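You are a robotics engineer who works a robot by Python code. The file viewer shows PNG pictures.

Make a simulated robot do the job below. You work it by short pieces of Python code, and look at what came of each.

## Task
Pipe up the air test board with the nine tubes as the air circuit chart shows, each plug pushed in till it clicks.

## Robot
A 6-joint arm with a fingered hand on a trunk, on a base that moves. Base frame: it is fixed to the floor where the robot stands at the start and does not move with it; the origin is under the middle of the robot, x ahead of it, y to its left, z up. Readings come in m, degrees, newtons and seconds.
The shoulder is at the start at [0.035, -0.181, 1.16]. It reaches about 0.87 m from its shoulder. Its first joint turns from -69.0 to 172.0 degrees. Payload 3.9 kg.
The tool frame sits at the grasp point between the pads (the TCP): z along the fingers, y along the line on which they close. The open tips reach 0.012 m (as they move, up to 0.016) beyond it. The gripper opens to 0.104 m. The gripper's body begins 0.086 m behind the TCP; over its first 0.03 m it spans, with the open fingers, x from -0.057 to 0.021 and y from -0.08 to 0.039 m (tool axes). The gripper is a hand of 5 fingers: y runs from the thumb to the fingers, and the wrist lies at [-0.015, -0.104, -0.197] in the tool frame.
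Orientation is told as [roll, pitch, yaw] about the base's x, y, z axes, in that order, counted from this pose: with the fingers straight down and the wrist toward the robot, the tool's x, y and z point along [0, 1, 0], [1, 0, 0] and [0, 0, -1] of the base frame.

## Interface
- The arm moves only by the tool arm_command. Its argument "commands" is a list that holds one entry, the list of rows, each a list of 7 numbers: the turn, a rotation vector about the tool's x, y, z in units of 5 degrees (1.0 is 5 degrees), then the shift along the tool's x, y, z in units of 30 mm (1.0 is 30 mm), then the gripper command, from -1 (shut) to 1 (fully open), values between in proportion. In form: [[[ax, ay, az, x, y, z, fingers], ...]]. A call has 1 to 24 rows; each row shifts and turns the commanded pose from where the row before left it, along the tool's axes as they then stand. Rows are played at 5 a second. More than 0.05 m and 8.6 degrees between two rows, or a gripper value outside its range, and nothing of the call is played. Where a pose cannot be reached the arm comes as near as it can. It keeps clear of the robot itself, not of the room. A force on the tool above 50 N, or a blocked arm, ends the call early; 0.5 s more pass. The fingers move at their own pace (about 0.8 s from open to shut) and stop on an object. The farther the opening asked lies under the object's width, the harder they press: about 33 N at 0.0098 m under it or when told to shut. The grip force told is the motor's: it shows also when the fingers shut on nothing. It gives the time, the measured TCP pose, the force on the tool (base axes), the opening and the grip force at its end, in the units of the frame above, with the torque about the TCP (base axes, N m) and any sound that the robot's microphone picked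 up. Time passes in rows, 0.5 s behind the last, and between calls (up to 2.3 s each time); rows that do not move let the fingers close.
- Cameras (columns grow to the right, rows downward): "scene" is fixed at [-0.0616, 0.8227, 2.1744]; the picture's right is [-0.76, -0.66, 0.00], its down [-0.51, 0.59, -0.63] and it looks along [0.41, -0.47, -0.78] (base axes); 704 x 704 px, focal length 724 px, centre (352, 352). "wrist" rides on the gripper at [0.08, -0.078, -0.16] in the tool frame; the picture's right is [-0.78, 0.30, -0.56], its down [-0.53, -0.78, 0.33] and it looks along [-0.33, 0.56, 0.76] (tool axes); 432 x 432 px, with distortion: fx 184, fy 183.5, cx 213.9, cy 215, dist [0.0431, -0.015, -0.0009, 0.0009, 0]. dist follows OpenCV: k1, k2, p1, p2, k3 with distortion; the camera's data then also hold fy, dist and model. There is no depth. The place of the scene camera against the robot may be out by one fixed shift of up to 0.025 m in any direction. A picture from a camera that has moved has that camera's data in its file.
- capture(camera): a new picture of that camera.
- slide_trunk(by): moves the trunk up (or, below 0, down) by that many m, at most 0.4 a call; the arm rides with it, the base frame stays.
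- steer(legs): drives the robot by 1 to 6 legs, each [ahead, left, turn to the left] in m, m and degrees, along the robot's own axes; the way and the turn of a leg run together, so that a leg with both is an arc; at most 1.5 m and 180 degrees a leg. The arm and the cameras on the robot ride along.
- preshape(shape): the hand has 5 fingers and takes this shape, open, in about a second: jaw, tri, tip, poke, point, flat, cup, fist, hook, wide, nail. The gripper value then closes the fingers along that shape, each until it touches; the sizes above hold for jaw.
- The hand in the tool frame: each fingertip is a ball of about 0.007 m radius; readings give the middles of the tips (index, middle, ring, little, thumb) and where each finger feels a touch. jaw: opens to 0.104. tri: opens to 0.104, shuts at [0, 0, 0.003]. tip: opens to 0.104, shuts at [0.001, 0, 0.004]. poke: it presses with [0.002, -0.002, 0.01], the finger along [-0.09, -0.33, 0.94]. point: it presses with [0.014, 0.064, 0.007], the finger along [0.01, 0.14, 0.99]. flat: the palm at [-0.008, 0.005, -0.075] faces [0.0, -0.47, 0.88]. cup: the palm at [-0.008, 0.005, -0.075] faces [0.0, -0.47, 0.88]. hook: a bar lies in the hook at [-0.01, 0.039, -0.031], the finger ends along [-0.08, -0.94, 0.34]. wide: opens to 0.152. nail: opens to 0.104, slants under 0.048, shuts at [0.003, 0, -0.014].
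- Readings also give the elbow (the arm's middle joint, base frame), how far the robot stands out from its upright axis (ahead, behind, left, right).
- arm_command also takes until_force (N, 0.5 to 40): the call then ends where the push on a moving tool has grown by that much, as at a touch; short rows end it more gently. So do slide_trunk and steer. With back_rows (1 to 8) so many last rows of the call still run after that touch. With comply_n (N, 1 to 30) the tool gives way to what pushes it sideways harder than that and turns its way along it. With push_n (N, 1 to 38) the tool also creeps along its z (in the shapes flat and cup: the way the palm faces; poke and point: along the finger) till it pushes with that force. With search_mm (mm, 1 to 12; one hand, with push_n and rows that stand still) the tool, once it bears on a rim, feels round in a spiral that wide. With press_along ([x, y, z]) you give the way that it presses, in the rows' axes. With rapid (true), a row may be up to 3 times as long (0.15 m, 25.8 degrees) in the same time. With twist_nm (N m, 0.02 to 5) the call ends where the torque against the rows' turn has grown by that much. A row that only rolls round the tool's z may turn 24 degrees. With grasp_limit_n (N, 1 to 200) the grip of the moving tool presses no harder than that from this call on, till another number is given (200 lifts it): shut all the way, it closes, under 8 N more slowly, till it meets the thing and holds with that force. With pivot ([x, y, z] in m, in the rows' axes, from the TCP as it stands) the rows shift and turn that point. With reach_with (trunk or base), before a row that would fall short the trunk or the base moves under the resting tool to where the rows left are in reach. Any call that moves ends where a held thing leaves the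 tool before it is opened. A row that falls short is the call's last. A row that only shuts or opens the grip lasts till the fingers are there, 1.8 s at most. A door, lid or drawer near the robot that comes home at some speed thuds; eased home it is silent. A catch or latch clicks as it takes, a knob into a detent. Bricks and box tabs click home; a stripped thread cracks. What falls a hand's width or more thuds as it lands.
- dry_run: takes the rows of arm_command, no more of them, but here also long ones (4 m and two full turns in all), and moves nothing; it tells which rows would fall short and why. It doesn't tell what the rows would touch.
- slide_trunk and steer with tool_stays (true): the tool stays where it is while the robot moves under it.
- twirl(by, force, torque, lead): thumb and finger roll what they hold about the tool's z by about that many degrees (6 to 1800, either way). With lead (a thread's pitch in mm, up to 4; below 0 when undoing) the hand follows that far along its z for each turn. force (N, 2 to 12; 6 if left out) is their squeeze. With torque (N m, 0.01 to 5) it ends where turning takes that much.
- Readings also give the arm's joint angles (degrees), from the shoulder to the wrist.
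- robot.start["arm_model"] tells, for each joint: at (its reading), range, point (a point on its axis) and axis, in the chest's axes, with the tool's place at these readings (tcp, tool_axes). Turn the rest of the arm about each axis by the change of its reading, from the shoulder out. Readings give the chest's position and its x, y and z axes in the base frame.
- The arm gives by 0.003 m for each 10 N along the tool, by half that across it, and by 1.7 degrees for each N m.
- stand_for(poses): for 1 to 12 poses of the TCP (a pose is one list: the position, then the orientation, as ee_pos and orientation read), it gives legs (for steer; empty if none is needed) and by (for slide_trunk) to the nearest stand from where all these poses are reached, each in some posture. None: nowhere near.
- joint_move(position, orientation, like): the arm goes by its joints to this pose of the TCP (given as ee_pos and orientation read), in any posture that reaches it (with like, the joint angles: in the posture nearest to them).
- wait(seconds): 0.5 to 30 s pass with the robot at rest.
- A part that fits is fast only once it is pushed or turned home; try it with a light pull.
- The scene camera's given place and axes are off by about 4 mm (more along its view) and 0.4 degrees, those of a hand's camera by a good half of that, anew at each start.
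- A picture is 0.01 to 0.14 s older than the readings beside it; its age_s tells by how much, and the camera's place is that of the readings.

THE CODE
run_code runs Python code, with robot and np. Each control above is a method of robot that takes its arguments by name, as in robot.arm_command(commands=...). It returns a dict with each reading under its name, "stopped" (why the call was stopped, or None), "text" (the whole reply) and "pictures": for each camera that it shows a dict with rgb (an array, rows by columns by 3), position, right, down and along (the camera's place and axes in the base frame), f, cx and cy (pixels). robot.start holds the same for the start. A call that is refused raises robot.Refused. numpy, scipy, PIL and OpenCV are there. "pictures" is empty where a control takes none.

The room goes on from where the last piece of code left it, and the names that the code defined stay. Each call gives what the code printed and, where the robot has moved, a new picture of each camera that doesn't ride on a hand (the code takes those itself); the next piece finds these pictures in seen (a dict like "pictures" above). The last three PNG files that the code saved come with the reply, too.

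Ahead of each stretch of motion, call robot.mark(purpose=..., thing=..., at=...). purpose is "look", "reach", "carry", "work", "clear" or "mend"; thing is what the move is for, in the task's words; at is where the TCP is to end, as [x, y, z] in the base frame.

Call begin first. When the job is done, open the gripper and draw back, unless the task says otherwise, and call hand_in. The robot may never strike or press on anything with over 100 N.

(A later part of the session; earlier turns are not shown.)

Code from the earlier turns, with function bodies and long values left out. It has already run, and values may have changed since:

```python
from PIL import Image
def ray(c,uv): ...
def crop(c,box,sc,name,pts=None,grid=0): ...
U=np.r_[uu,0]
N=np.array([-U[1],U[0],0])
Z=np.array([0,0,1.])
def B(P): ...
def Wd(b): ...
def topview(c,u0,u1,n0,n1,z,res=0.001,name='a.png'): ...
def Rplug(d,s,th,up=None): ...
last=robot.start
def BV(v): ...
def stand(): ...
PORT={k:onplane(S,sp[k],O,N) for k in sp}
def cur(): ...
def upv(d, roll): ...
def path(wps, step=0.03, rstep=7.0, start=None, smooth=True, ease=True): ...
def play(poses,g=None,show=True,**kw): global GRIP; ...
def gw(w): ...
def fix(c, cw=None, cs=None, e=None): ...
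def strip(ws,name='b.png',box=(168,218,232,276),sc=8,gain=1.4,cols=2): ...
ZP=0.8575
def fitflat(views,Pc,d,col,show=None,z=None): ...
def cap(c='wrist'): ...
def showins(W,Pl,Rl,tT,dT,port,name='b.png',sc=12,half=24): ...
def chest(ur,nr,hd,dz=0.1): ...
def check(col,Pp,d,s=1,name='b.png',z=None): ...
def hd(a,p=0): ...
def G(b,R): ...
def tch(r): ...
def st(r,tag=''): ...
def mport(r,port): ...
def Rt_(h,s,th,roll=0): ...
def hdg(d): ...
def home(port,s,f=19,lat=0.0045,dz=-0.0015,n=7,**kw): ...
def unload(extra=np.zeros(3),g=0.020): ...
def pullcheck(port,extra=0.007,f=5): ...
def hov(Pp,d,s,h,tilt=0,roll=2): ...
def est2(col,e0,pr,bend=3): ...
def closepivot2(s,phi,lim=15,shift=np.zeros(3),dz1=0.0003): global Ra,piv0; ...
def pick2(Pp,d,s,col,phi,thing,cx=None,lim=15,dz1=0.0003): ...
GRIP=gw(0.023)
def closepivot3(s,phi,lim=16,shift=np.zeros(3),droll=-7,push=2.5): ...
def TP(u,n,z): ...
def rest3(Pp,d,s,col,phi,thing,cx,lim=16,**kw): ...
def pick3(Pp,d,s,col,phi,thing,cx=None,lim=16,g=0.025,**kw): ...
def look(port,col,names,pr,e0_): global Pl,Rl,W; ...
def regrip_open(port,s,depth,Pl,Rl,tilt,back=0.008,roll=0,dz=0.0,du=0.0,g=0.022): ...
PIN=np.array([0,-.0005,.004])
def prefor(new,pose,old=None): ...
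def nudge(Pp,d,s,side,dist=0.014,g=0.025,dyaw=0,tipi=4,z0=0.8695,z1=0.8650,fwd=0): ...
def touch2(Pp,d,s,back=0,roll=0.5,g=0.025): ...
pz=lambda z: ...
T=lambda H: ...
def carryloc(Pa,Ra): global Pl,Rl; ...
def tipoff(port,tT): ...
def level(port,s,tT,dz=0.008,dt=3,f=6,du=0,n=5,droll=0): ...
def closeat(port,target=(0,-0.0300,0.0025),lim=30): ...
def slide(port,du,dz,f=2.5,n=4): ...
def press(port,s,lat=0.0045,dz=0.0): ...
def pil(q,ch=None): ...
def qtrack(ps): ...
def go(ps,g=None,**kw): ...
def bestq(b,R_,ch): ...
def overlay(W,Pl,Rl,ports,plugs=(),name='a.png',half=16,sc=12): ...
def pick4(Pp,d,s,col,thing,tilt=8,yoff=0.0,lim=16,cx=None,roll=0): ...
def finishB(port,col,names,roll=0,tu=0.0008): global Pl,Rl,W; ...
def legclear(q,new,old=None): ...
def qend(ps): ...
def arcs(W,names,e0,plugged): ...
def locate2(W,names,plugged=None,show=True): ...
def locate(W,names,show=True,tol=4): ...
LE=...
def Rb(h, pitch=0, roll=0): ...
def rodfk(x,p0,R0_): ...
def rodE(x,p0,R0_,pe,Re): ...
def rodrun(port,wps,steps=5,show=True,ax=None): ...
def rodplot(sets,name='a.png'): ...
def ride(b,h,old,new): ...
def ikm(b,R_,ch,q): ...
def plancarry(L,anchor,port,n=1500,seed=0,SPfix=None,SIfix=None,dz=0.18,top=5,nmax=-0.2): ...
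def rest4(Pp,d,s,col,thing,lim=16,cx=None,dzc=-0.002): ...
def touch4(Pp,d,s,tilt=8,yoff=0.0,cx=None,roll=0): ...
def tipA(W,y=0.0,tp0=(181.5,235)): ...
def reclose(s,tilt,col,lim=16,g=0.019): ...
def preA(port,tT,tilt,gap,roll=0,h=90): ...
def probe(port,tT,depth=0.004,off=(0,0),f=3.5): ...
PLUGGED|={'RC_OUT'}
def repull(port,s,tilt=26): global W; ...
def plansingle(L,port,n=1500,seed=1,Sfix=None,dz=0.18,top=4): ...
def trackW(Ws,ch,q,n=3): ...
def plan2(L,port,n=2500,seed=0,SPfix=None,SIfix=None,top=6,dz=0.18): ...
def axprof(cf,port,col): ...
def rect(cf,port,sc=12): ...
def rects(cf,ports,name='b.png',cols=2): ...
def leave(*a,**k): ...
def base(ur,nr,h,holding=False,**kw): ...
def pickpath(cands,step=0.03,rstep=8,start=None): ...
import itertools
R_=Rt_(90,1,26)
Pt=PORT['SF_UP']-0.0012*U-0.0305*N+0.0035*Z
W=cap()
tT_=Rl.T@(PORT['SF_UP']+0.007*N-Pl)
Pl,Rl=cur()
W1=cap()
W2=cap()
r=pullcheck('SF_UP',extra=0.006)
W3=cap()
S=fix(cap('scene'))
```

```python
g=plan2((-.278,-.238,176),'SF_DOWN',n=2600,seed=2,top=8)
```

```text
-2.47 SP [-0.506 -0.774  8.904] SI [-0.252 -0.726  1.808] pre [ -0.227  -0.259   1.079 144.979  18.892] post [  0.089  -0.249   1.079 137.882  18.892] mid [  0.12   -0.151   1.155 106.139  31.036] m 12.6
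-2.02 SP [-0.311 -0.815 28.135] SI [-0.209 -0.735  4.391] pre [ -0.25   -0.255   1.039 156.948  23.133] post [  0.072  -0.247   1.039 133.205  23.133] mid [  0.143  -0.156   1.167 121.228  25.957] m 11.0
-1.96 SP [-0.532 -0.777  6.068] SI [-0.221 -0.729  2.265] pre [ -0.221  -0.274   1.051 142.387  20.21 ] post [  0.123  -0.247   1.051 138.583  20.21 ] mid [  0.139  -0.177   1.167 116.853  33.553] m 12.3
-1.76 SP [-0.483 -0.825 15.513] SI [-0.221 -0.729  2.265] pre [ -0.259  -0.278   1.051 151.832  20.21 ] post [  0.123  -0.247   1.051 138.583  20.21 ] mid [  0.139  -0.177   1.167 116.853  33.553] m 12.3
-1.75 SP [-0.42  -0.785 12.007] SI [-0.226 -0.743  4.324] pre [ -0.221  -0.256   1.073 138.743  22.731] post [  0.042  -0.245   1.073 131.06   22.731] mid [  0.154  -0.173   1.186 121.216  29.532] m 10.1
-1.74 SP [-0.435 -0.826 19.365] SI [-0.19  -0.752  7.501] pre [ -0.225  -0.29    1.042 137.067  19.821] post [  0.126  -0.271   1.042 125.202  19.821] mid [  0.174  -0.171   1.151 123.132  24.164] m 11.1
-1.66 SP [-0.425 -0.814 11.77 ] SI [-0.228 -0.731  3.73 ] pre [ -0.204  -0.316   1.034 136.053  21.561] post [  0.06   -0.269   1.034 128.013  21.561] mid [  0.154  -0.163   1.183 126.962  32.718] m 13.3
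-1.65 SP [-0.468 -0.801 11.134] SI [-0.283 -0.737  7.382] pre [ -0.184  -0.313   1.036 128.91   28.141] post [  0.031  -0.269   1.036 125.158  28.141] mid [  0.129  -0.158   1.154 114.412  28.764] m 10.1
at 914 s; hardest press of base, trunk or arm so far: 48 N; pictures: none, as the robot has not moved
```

```python
NEW=(-.475,-.775,7.0);Pp=Wd([-.278,-.250,ZP]);d=hd(177)
print(bestq((-.278,-.238,ZP),Rt_(175,1,6),chest(*NEW,.18)),bestq((-.278,-.25,ZP+.01),Rt_(177,1,0),chest(*NEW,.18)))
P,R=cur();p0=(P-0.001*N+0.002*Z,R)
o=pickpath([[(P-0.014*N+0.03*Z,R),(.09,-.11,1.24,h1,t1),(.035,-.19,z2,h2,t2)] for h1,t1,z2,h2,t2 in itertools.product((112,118),(32,),(1.165,),(130,138),(24,30))],start=p0)
assert o[0]>=8
wps=[G(w[:3],Rt_(w[3],1,w[4])) for w in o[3][1:]]
r=leave(wps,'yellow tube plug (from 4B)',Pp,g=0.025);assert not r['stopped']
W0=cap()
r=base(*NEW)
W1=cap();Image.fromarray(np.hstack([W0['rgb'],W1['rgb']])).resize((1728,864),Image.BICUBIC).save('a.png')
```

```text
(np.float64(17.386344986243877), array([ 10.1305,   5.3863,   0.    ,  91.5489,   2.7105, -63.0466,  14.6256])) (np.float64(14.668718153586429), array([  9.073 ,   2.6687,   0.    ,  94.7537,  -3.8118, -66.0905,  10.9656]))
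(17, 0.223, 13) [(0.09, -0.11, 1.24, 118, 32), (0.035, -0.19, 1.165, 138, 30)] 10
(16, 0.265, 13) [(0.09, -0.11, 1.24, 118, 32), (0.035, -0.19, 1.165, 130, 30)] 10
(16, 0.278, 13) [(0.09, -0.11, 1.24, 118, 32), (0.035, -0.19, 1.165, 138, 24)] 10
12 rows; margins [22, 22, 25, 22, 19, 17, 17, 17, 19, 23, 25, 23] q2 min 18 err 0.1
t 917.4 B [ 0.0396 -0.1923  1.1717] o [29.9, 0.6, -28.5] F(u,n,z) [-1.2 -0.1  0. ] w 0.0235 ff 0.1 q [ 16  55 119  37 -84  80] | stop: None {"joints allow a turn about the tool's z of": [30.0, -10.0], 'hardest press of base, trunk or arm so far': '48 N', 'stops so far': 2}
t 919.4 B [-0.1216 -0.2268  1.1728] o [29.8, 0.4, -27.6] F(u,n,z) [ 0.3 -0.5  0.7] w 0.0235 ff 0.1 q [ 16  55 119  37 -84  80] | stop: None {'hardest press of base, trunk or arm so far': '48 N', 'stops so far': 2}
stand [-0.4714 -0.7786  7.0323]
at 919 s; hardest press of base, trunk or arm so far: 48 N; pictures: scene, a.png
```

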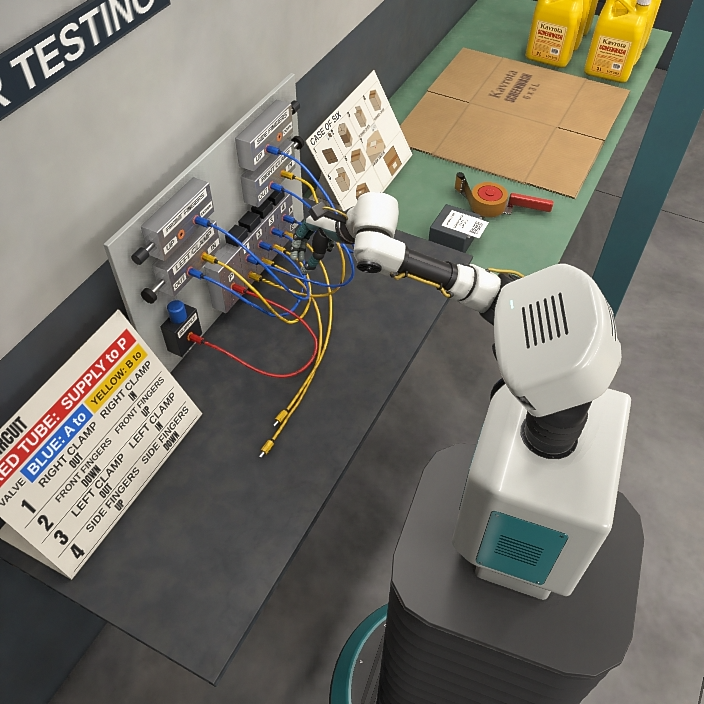

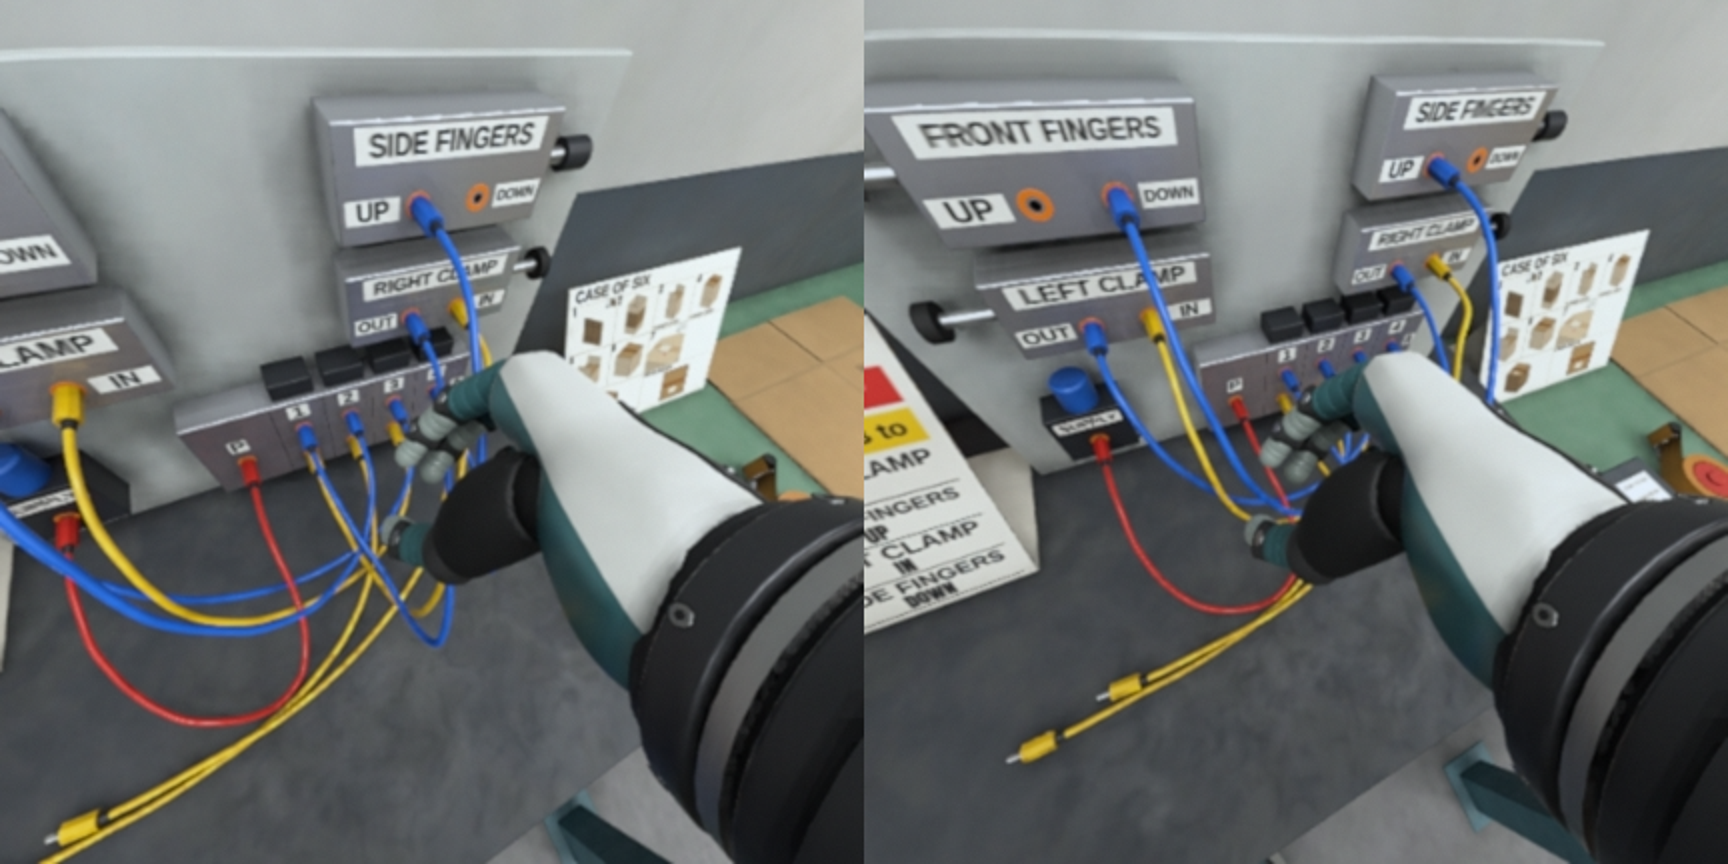

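```python
end=hov(Pp,d,1,0.075,8,0)
o=pickpath([[(-.21,n1,z1,h1,t1),end] for n1,z1,h1,t1 in itertools.product((-.25,),(1.06,),(155,162),(18,24))])
assert o[0]>=8
r=go(o[4],gw(0.025));W2=cap();Pp,d=fitflat([W2],Pp,d,'y',show='b.png');print(B(Pp),hdg(d))
crop(W0,(60,300,220,425),7,'a.png')
```

```text
(24, 0.36, 7) [(-0.21, -0.25, 1.06, 155, 18)] 11
(23, 0.355, 9) [(-0.21, -0.25, 1.06, 155, 24)] 11
(24, 0.357, 8) [(-0.21, -0.25, 1.06, 162, 18)] 11
t 922.0 B [-0.2766 -0.2481  0.9359] o [8.4, -0.1, 10.7] F(u,n,z) [-0.5  0.1 -0.7] w 0.0235 ff 0.2 q [ 11   7 105   7 -78  15] | stop: None {"joints allow a turn about the tool's z of": [100.0, -110.0], 'hardest press of base, trunk or arm so far': '48 N', 'stops so far': 2}
[-0.278  -0.2519  0.8575] 160.2216122424151
at 922 s; hardest press of base, trunk or arm so far: 48 N; pictures: scene, b.png, a.png
```

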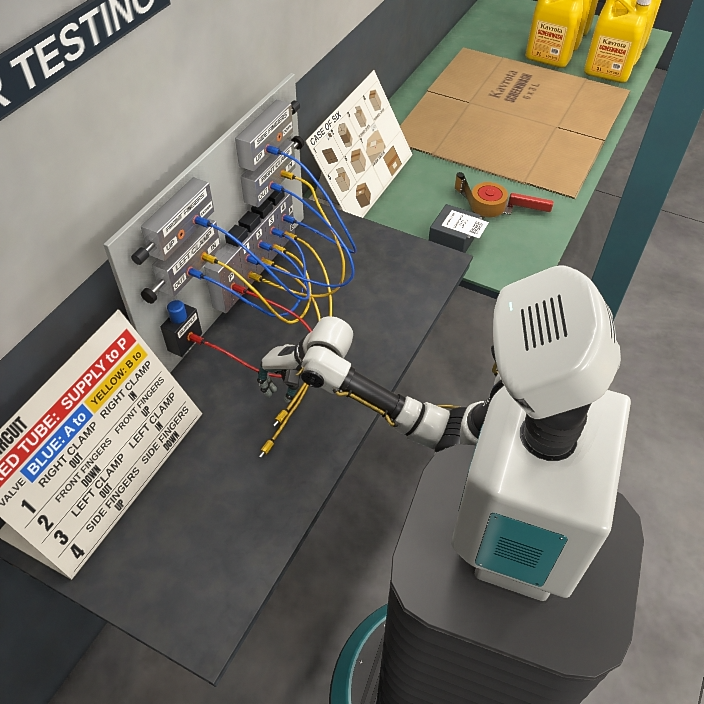

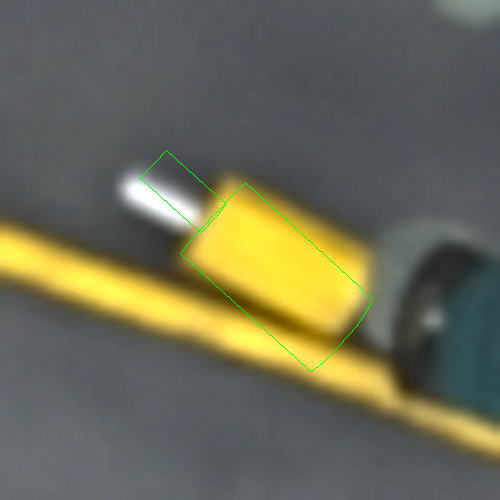

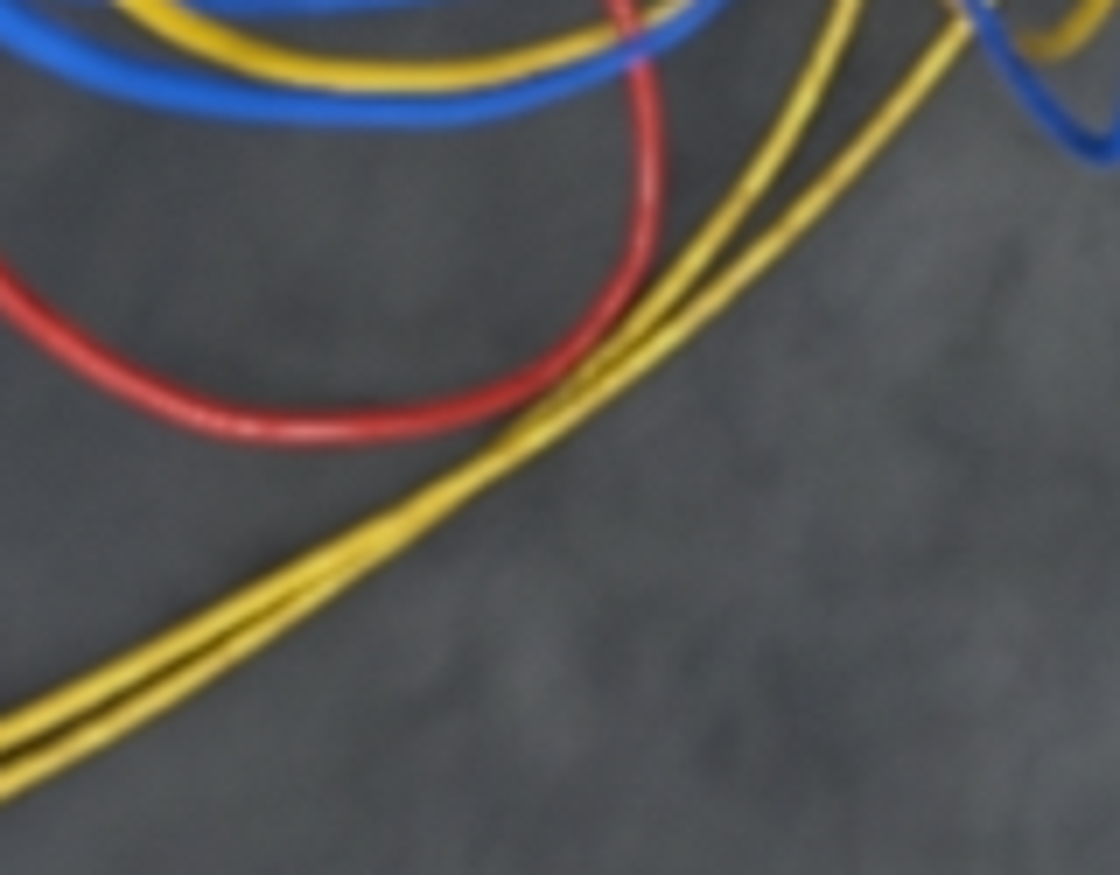

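```python
topview(fix(W2),-0.33,-0.23,-0.29,-0.21,ZP,res=0.0001,name='a.png')
```

```text
at 922 s; hardest press of base, trunk or arm so far: 48 N; pictures: a.png
```

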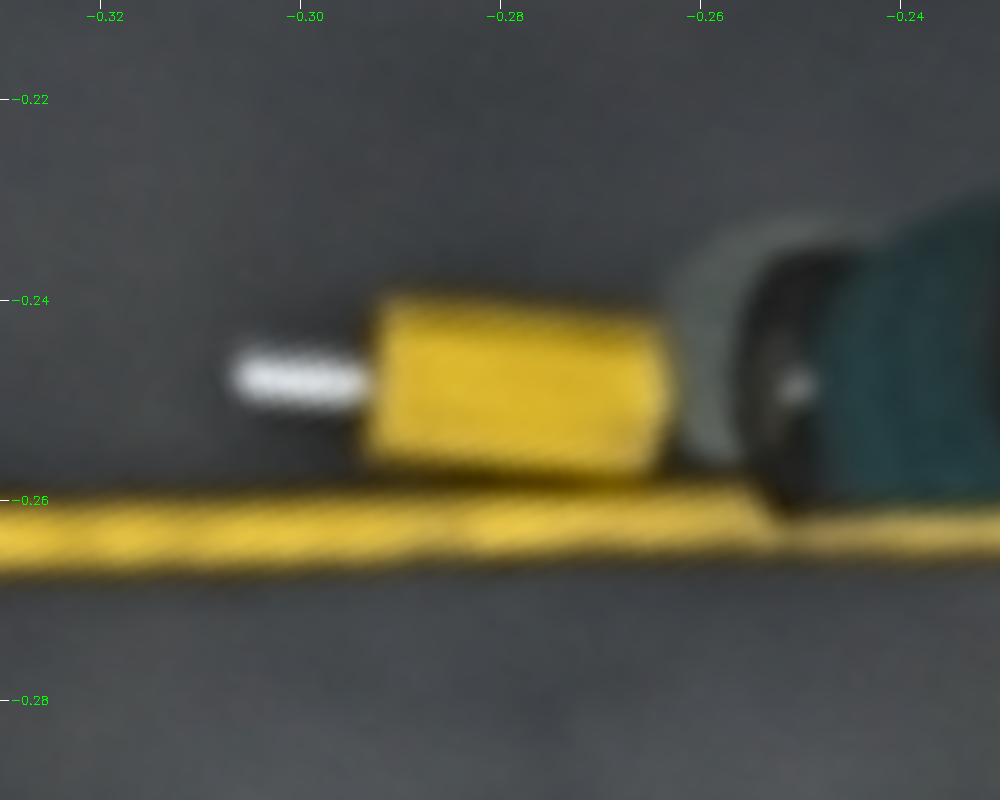

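```python
Pp=Wd([-.2785,-.2495,ZP]);d=hd(177);side=-np.cross(Z,d);print(BV(side))
tp=np.array(last['fingertips'])[4];R_=Rplug(d,1,0,upv(d,0.5));p=Pp-0.016*side-R_@(tp*[0,1,0]);p[2]=0.882
r=go(path([(p,R_)],step=0.02,rstep=5),gw(0.025));assert not r['stopped']
robot.mark(purpose='work',thing='yellow tube plug (from 4B): slide it clear of the next tube',at=(Pp+0.02*side+0.008*Z).tolist())
r=nudge(Pp,d,1,side,0.015,dyaw=-3)
W=cap();topview(fix(W),-0.33,-0.23,-0.28,-0.20,ZP,res=0.0001,name='a.png')
```

```text
[ 0.0523  0.9986 -0.    ]
t 923.2 B [-0.2776 -0.2452  0.8819] o [-0.2, 0.5, 10.8] F(u,n,z) [-0.3 -0.3 -0.7] w 0.0235 ff 0.1 q [ 11   1  94  -6 -69  10] | stop: None {"joints allow a turn about the tool's z of": [140.0, -130.0], 'hardest press of base, trunk or arm so far': '48 N', 'stops so far': 2}
nudge z 0.8662 w 24.0 ff 0.0 F [ 0.9 -0.8 -0.2] stopped in row 5: the force on the tool changed by 
   tips [[8.9, 19.4, 3.8], [-8.5, 19.3, 3.9], [0.3, -20.1, 2.6]] touch [None, None, None]
at 925 s; hardest press of base, trunk or arm so far: 48 N; pictures: scene, a.png
```

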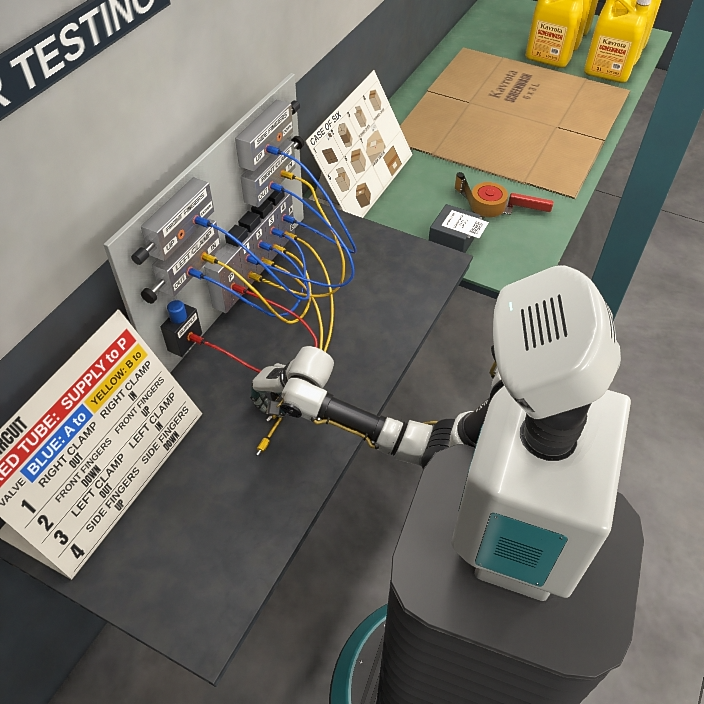

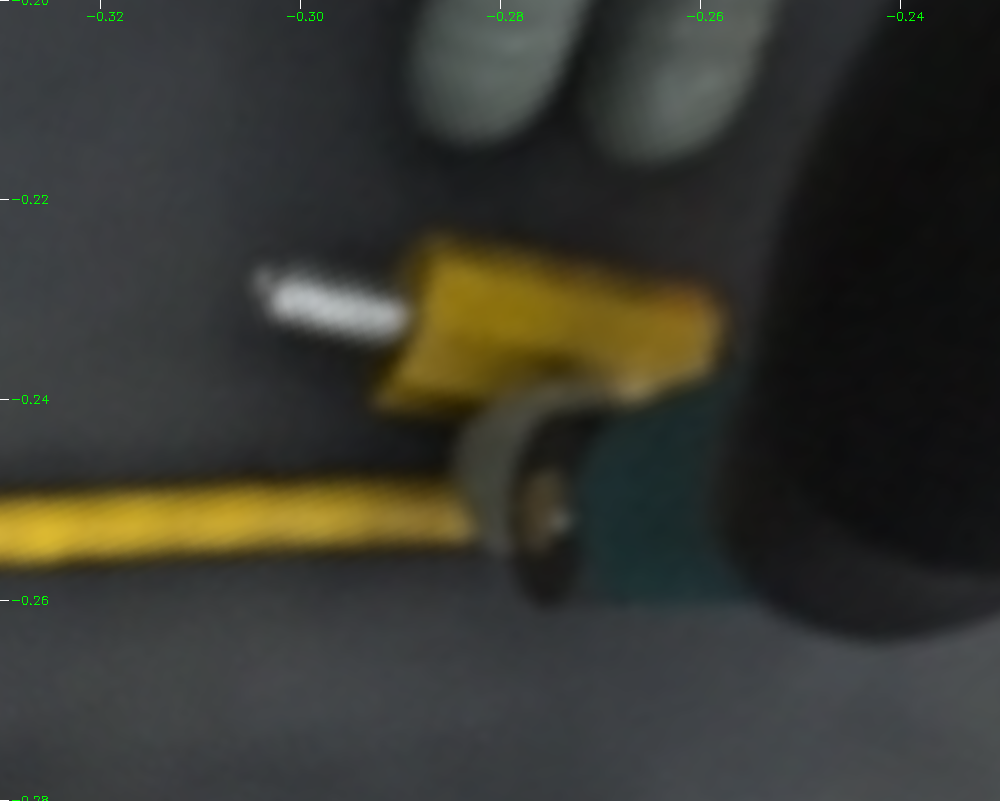

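```python
P,R=cur();sd=-np.cross(Z,hd(173))
ps=[(P+sd*a+Z*z,R) for a,z in ((0.003,0.0012),(0.0065,0.0012),(0.0095,0.0003))]
r=play(ps,GRIP,show=False);st(r,'nudge')
W=cap();topview(fix(W),-0.33,-0.23,-0.27,-0.19,ZP,res=0.0001,name='a.png')
W,P_,d_=check('y',Wd([-.273,-.224,ZP]),hd(171),1);print(B(P_),hdg(d_))
```

```text
nudge z 0.8666 w 24.7 ff 0.1 F [ 0.4 -0.2  2.3]  
   tips [[8.9, 19.4, 3.8], [-8.5, 19.3, 3.9], [0.2, -21.1, 3.4]] touch [None, None, None]
   plug vs pinch: fwd -0.0039 y -0.0068 up -0.0050 yaw 6.5
[-0.2733 -0.2258  0.8575] 167.8877994176267
at 926 s; hardest press of base, trunk or arm so far: 48 N; pictures: scene, a.png, b.png
```

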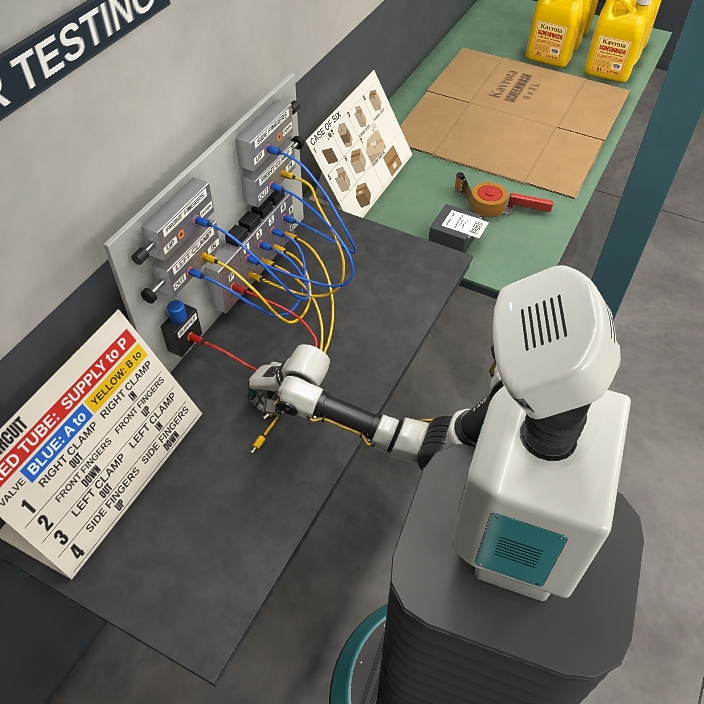

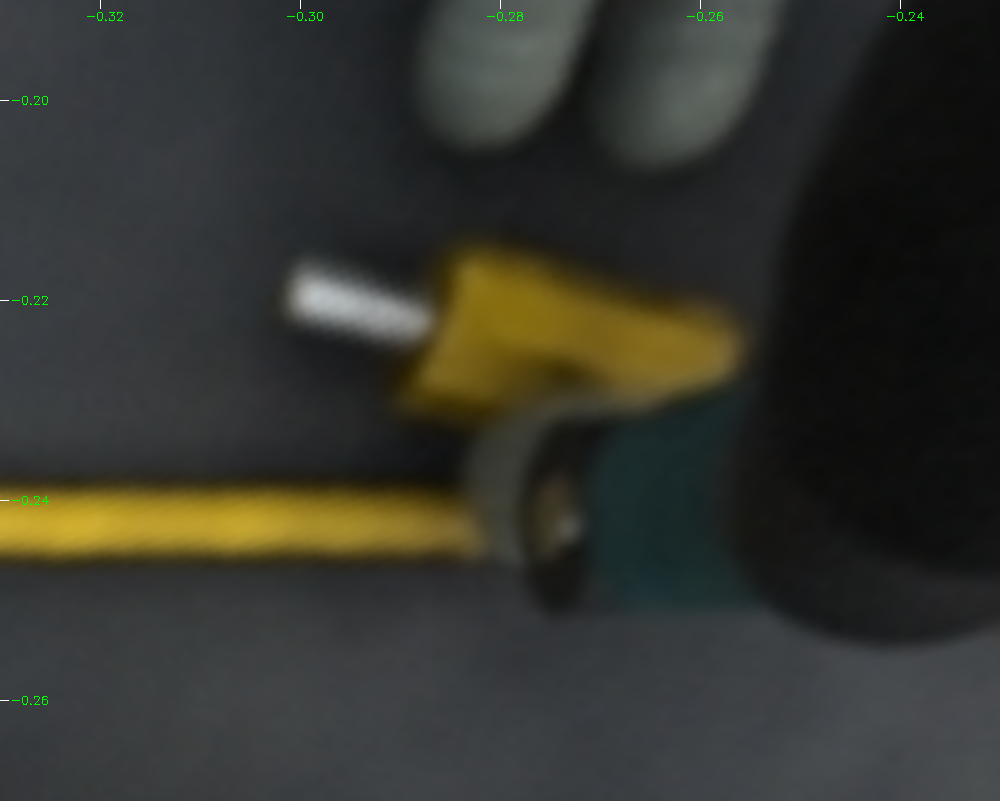

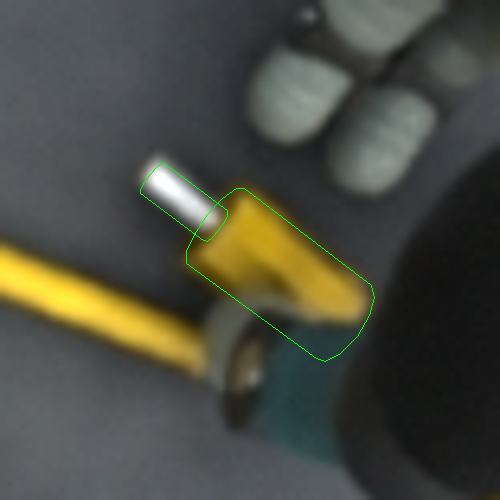

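```python
P,R=cur();sd=-np.cross(Z,hd(171))
ps=[(P-sd*a+Z*z,R) for a,z in ((0.004,-0.0003),(0.008,-0.0003),(0.0115,-0.0003),(0.0115,0.002),(0.0105,0.005))]
r=play(ps,GRIP,show=False);st(r,'drag')
W=cap();topview(fix(W),-0.33,-0.23,-0.27,-0.19,ZP,res=0.0001,name='a.png')
W,P_,d_=check('y',P_,d_,1);print(B(P_),hdg(d_))
```

```text
drag z 0.8706 w 22.7 ff 0.0 F [-0.6  0.1 -0.7]  
   tips [[8.9, 19.4, 3.8], [-8.5, 19.3, 3.9], [0.2, -21.1, 3.4]] touch [None, None, None]
   plug vs pinch: fwd -0.0037 y 0.0030 up -0.0099 yaw 8.5
[-0.2737 -0.2275  0.8575] 165.85299486595616
at 928 s; hardest press of base, trunk or arm so far: 48 N; pictures: scene, a.png, b.png
```

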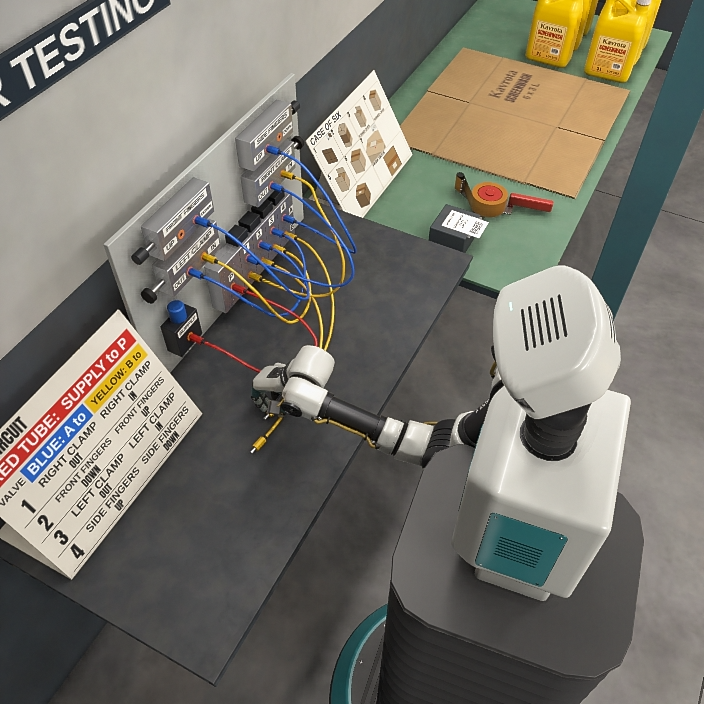

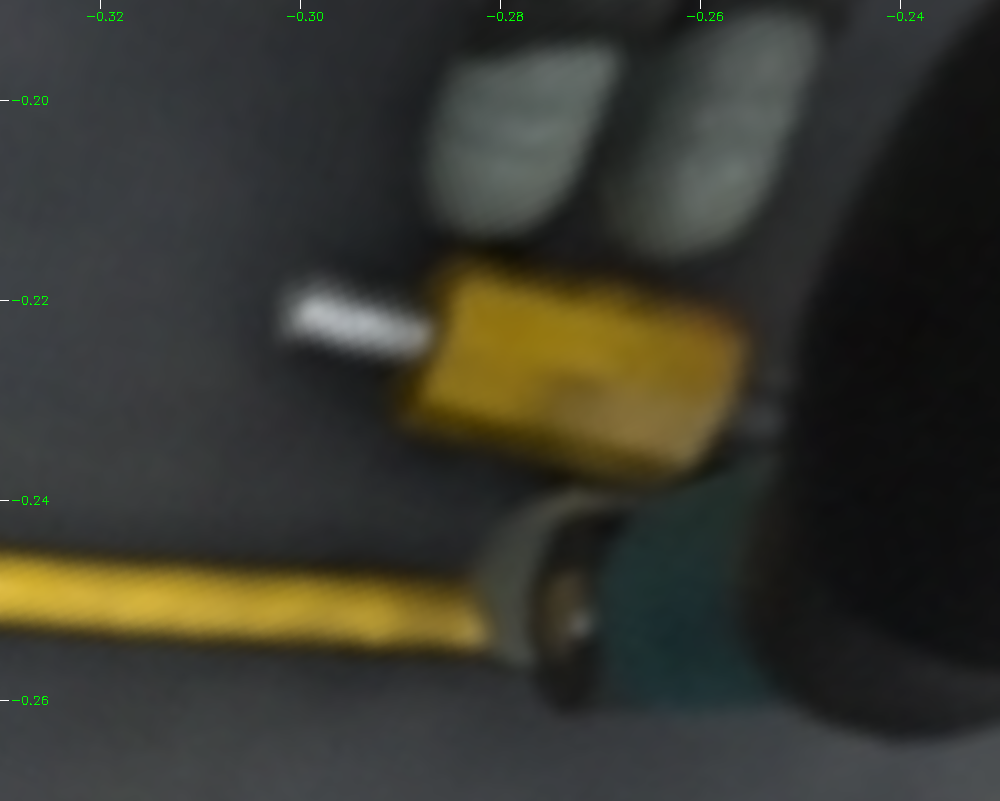

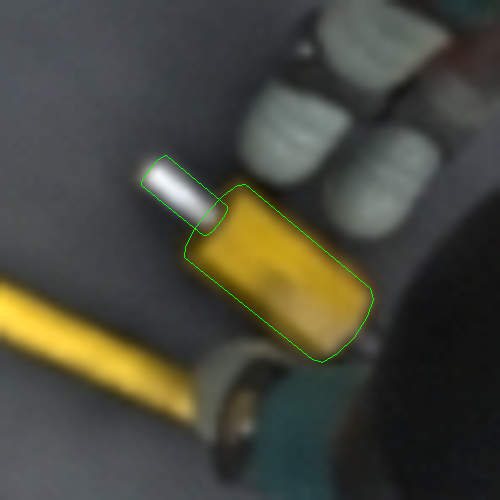

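```python
Pp=P_.copy();d=hd(167)
robot.mark(purpose='reach',thing='yellow tube plug (from 4B)',at=(Pp+0.005*Z).tolist())
touch4(Pp,d,1,tilt=5.5,yoff=0.0032)
ws=rest4(Pp,d,1,'y','yellow tube plug (from 4B)',cx=-0.0005)
tp,an=tipA(ws[-1],-0.003)
```

```text
touch z 0.8647 w 22.3 ff 0.2 F [-0.  -0.5  0.7] stopped in row 5: the force on the tool changed by 
   tips [[8.9, 19.4, 3.8], [-8.5, 19.3, 3.9], [0.4, -19.8, 2.9]] touch [None, None, None]
   in hand c [-0.6 -5.1  5.5] theta 5.6 yaw -1.7 world pitch -0.0
close z 0.8631 w 8.3 ff 4.9 F [0.1 1.2 2.7]  
   tips [[9.8, 10.8, 4.2], [-8.8, 11.5, 4.3], [0.1, -14.7, 2.8]] touch [[-1.0, -5.1, -0.8], [-2.2, -3.6, 3.1], [0.1, 7.0, 0.8]]
firm z 0.8669 w 7.8 ff 15.8 F [ 0.3 -0.4 -0.3]  
   tips [[8.5, 10.4, 3.9], [-8.8, 11.5, 4.3], [-1.0, -13.4, 2.9]] touch [[-0.8, -4.7, 0.6], [0.3, -4.4, -0.2], [0.0, 5.7, 0.0]]
   stem [181.09 236.48] 27.2 [25.8 -3.   7.2]
at 932 s; hardest press of base, trunk or arm so far: 48 N; pictures: scene, a.png, b.png
```

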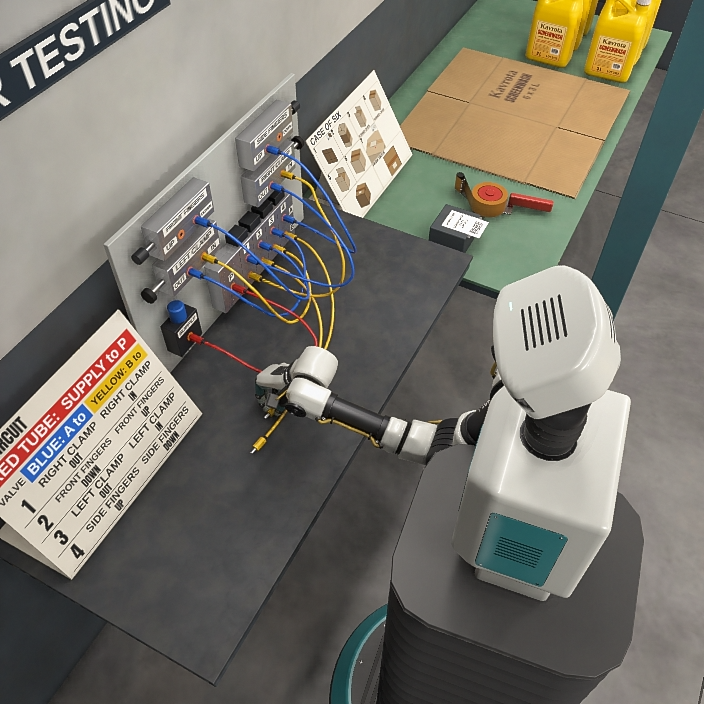

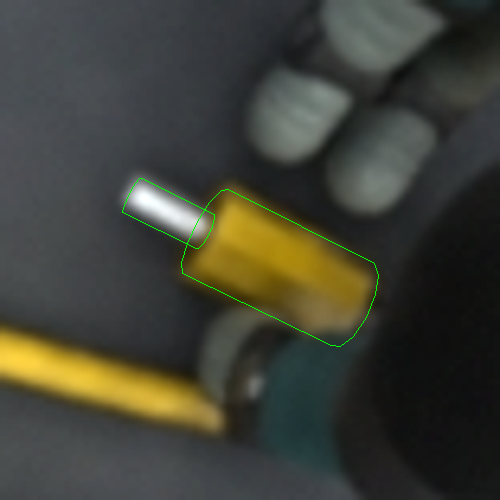

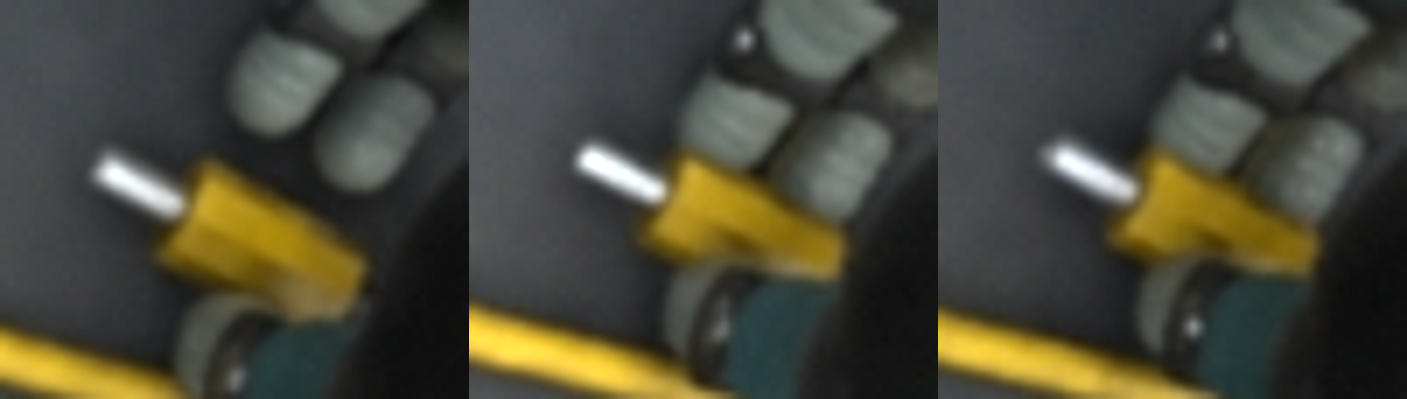

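```python
SI=(-.272,-.733,6.0);P,R=cur()
robot.mark(purpose='carry',thing='yellow tube plug (from 4B) to SIDE FINGERS DOWN',at=(PORT['SF_DOWN']-0.04*N).tolist())
o=pickpath([[(P+0.025*Z+0.003*U-0.004*N,R),(-.245,-.275,.95,168,12),(u,n_,z,h,t)] for u,n_,z,h,t in itertools.product((-.16,),(-.295,),(1.06,),(140,146),(20,))],step=0.02,rstep=5)
lc=legclear(qend(o[4]),SI);print(lc,ride(o[3][-1][:3],o[3][-1][3],stand(),np.array(SI)))
assert o[0]>=8 and min(lc)>0.14
r=go(o[4],-1);tch(r);assert not r['stopped'] and r['grip_width']>0.006
W0=cap();tipA(W0,-0.002);Image.fromarray(W0['rgb']).resize((864,864),Image.BICUBIC).save('a.png')
```

```text
(15, 0.379, 7) [(-0.245, -0.275, 0.95, 168, 12), (-0.16, -0.295, 1.06, 140, 20)] 14
(15, 0.345, 8) [(-0.245, -0.275, 0.95, 168, 12), (-0.16, -0.295, 1.06, 146, 20)] 14
[0.384, 0.336, 0.29, 0.245, 0.204] ((np.float64(0.048), np.float64(-0.255), 1.06), np.float64(138.967733578088))
t 935.6 B [-0.16   -0.2973  1.0656] o [20.2, 0.1, -26.4] F(u,n,z) [-0.8  0.5 -0.4] w 0.0078 ff 15.9 q [  0  41 129  17 -89  74] | stop: None {'touch': [[0.008, 0.0066, 0.0039], [-0.0089, 0.0072, 0.0041], None, None, [-0.0017, -0.008, 0.0034]], "joints allow a turn about the tool's z of": [30.0, -20.0], 'hardest press of base, trunk or arm so far': '48 N', 'stops so far': 2}
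   tips [[8.5, 10.4, 3.9], [-8.8, 11.5, 4.3], [-1.0, -13.4, 2.9]] touch [[-0.5, -3.8, 0.0], [-0.1, -4.3, -0.2], [-0.7, 5.4, 0.5]]
   stem [181.18 235.93] 27.6 [25.7 -2.   8.1]
at 936 s; hardest press of base, trunk or arm so far: 48 N; pictures: scene, a.png
```

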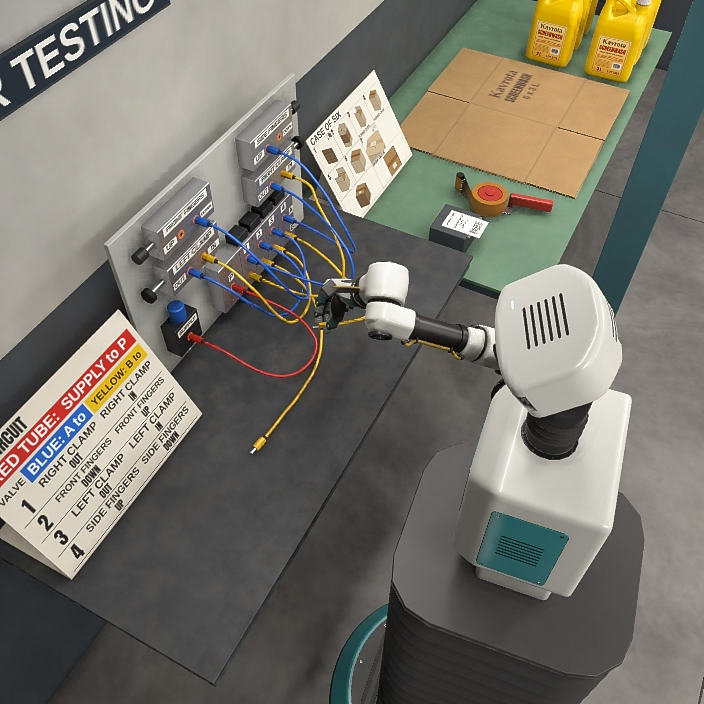

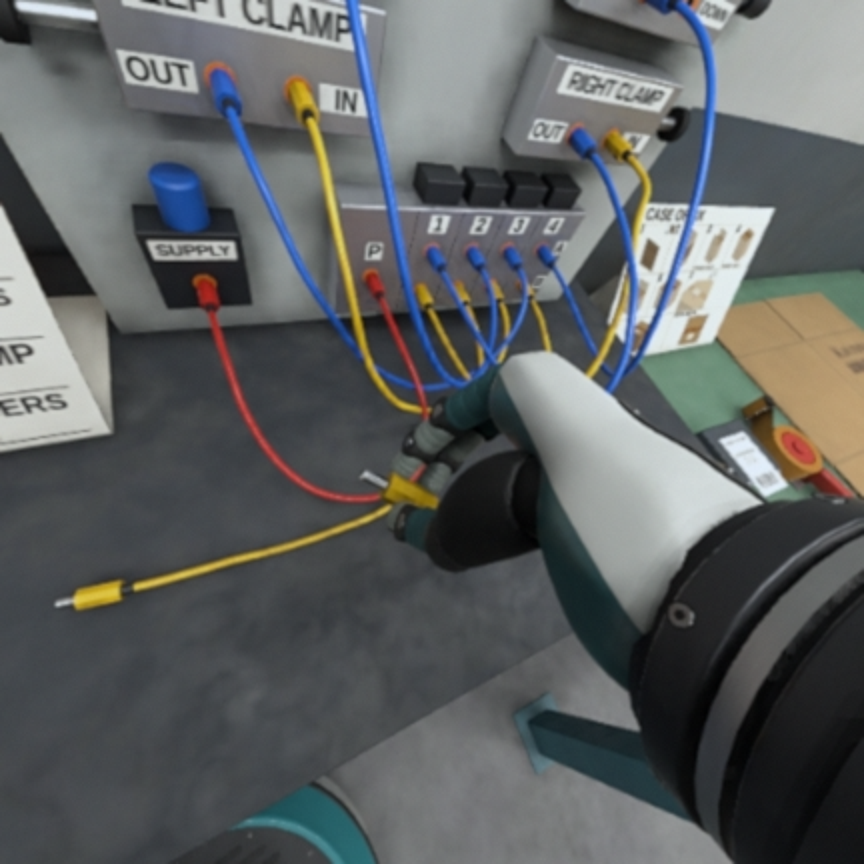

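```python
S=fix(cap('scene'));cw=fix(W0)
wc=np.array([(680,8),(703,35),(712,70),(711,130),(703,190),(688,250),(670,305),(650,350),(632,372)])/2
wc=np.array([np.interp(np.linspace(0,len(wc)-1,80),np.arange(len(wc)),wc[:,i]) for i in (0,1)]).T
crop(S,(260,130,380,300),7,'a.png',grid=10)
def tri2(cs,ps_,cw,wc):
    out=[]
    for p in ps_:
        o,dd=ray(cs,p);best=None
        for q in wc:
            o2,d2=ray(cw,q);A=np.c_[dd,-d2];t=np.linalg.lstsq(A,o2-o,rcond=None)[0];e=np.linalg.norm(o+dd*t[0]-o2-d2*t[1])
            if best is None or e<best[0]: best=(e,B(o+dd*t[0]))
        out.append((round(best[0]*1000,1),np.round(best[1],3).tolist()))
    return out
print(*tri2(S,[(290,159),(305,173),(320,191),(335,212),(347,233),(353,248)],cw,wc),sep='\n')
```

```text
(np.float64(0.1), [0.118, -0.063, 1.206])
(np.float64(0.4), [0.1, -0.111, 1.197])
(np.float64(0.5), [0.088, -0.154, 1.173])
(np.float64(0.4), [0.081, -0.194, 1.136])
(np.float64(0.0), [0.073, -0.228, 1.097])
(np.float64(0.2), [0.068, -0.245, 1.064])
at 936 s; hardest press of base, trunk or arm so far: 48 N; pictures: a.png
```

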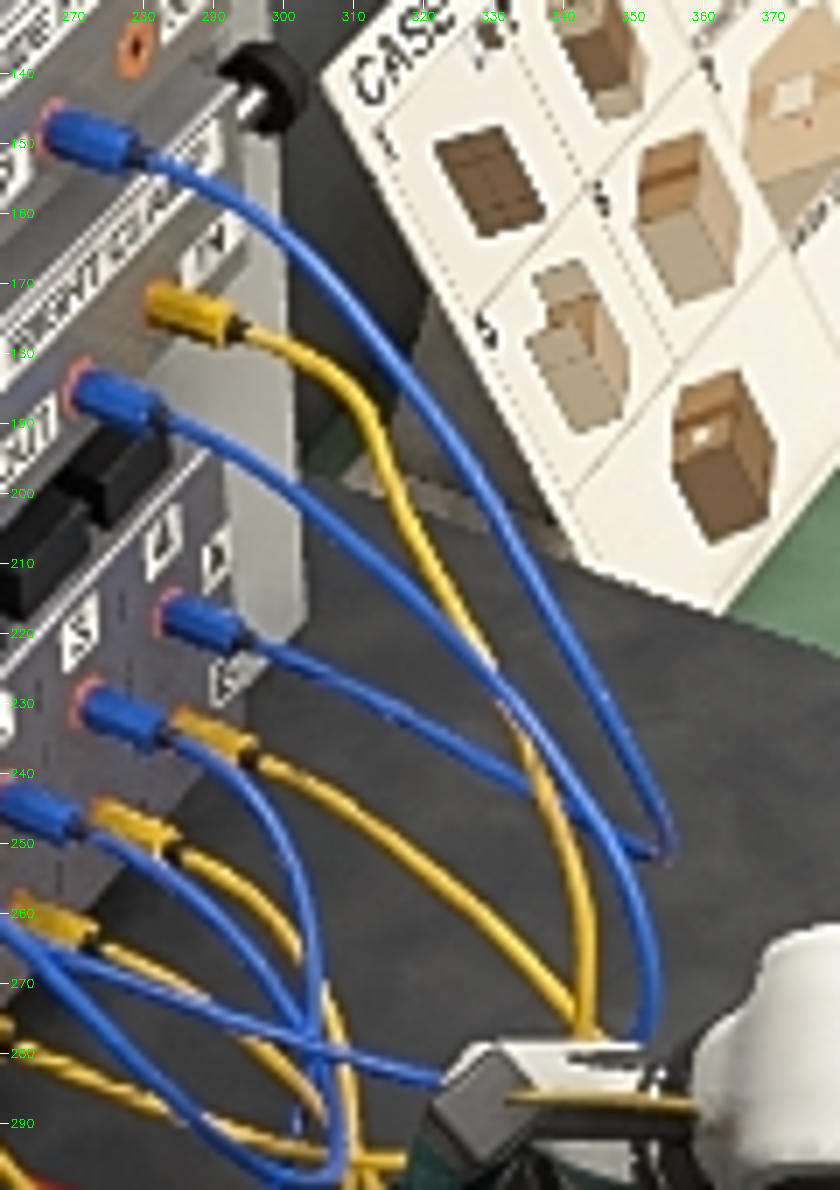

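```python
wc=(np.array([(1458,183),(1478,208),(1490,245),(1496,300),(1496,350),(1492,400)])-[864,0])/2
wc=np.array([np.interp(np.linspace(0,len(wc)-1,80),np.arange(len(wc)),wc[:,i]) for i in (0,1)]).T
print(B(W1['tcp']))
print(*tri2(S,[(290,156),(305,169),(320,188),(335,212),(347,233),(354,248)],fix(W1),wc),sep='\n')
wc0=np.array([(680,8),(703,35),(712,70),(711,130),(703,190),(688,250),(670,305),(650,350),(632,372)])/2
print(*tri2(cw,wc0,fix(W1),wc),sep='\n')
```

```text
[-0.1224 -0.2262  1.1736]
(np.float64(0.5), [0.131, -0.055, 1.203])
(np.float64(0.0), [0.116, -0.101, 1.194])
(np.float64(0.6), [0.103, -0.145, 1.168])
(np.float64(0.4), [0.08, -0.194, 1.137])
(np.float64(26.4), [-0.234, -0.39, 1.403])
(np.float64(23.1), [-0.277, -0.425, 1.42])
(np.float64(0.3), [0.13, -0.036, 1.207])
(np.float64(0.5), [0.12, -0.077, 1.204])
(np.float64(0.3), [0.114, -0.105, 1.194])
(np.float64(0.3), [0.103, -0.141, 1.174])
(np.float64(0.0), [0.087, -0.176, 1.153])
(np.float64(1.6), [0.086, -0.2, 1.124])
(np.float64(19.0), [0.178, -0.183, 1.049])
(np.float64(42.8), [0.313, -0.156, 0.927])
(np.float64(56.5), [0.463, -0.112, 0.785])
at 936 s; hardest press of base, trunk or arm so far: 48 N; pictures: none, as the robot has not moved
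```

```python
P,R=cur();b0=B(P+R@PIN);q0_=np.array(last['joint angles'],float);res=[]
pu,_,pz=B(PORT['SF_DOWN'])
for si in itertools.product((-.27,-.25,-.23,-.21),(-.733,-.745,-.757),(-3,0,3,6)):
    b,hh=ride(tuple(b0),140,stand(),np.array(si))
    if b[1]>-.283 or b[0]<.085: continue
    lc=min(legclear(q0_,si));ch=chest(*si,.18)
    if lc<.135: continue
    for h1,t1,h2,t2 in itertools.product((120,128),(20,26),(104,112),(24,30)):
        m,q,ms=trackW([(*b,hh,20),(.155,-.235,1.115,h1,t1),(.175,-.14,1.185,h2,t2),(pu,-.07,pz-.003,93,23),(pu,-.04,pz-.005,89,21),(pu,-.015,pz,90,26)],ch,q0_,3)
        res.append((round(m,1),si,round(lc,3),np.round(b,3).tolist(),(h1,t1,h2,t2)))
res.sort(key=lambda x:-x[0]);print(*res[:8],sep='\n')
```

```text
(np.float64(8.7), (-0.21, -0.745, 3), 0.136, [0.133, -0.286, 1.062], (120, 26, 104, 24))
(np.float64(8.7), (-0.21, -0.745, 3), 0.136, [0.133, -0.286, 1.062], (120, 26, 104, 30))
(np.float64(8.7), (-0.21, -0.745, 3), 0.136, [0.133, -0.286, 1.062], (120, 26, 112, 24))
(np.float64(8.7), (-0.21, -0.745, 3), 0.136, [0.133, -0.286, 1.062], (120, 26, 112, 30))
(np.float64(8.7), (-0.21, -0.745, 3), 0.136, [0.133, -0.286, 1.062], (128, 20, 104, 24))
(np.float64(8.7), (-0.21, -0.745, 3), 0.136, [0.133, -0.286, 1.062], (128, 20, 104, 30))
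(np.float64(8.7), (-0.21, -0.745, 3), 0.136, [0.133, -0.286, 1.062], (128, 20, 112, 24))
(np.float64(8.7), (-0.21, -0.745, 3), 0.136, [0.133, -0.286, 1.062], (128, 20, 112, 30))
at 936 s; hardest press of base, trunk or arm so far: 48 N; pictures: none, as the robot has not moved
```

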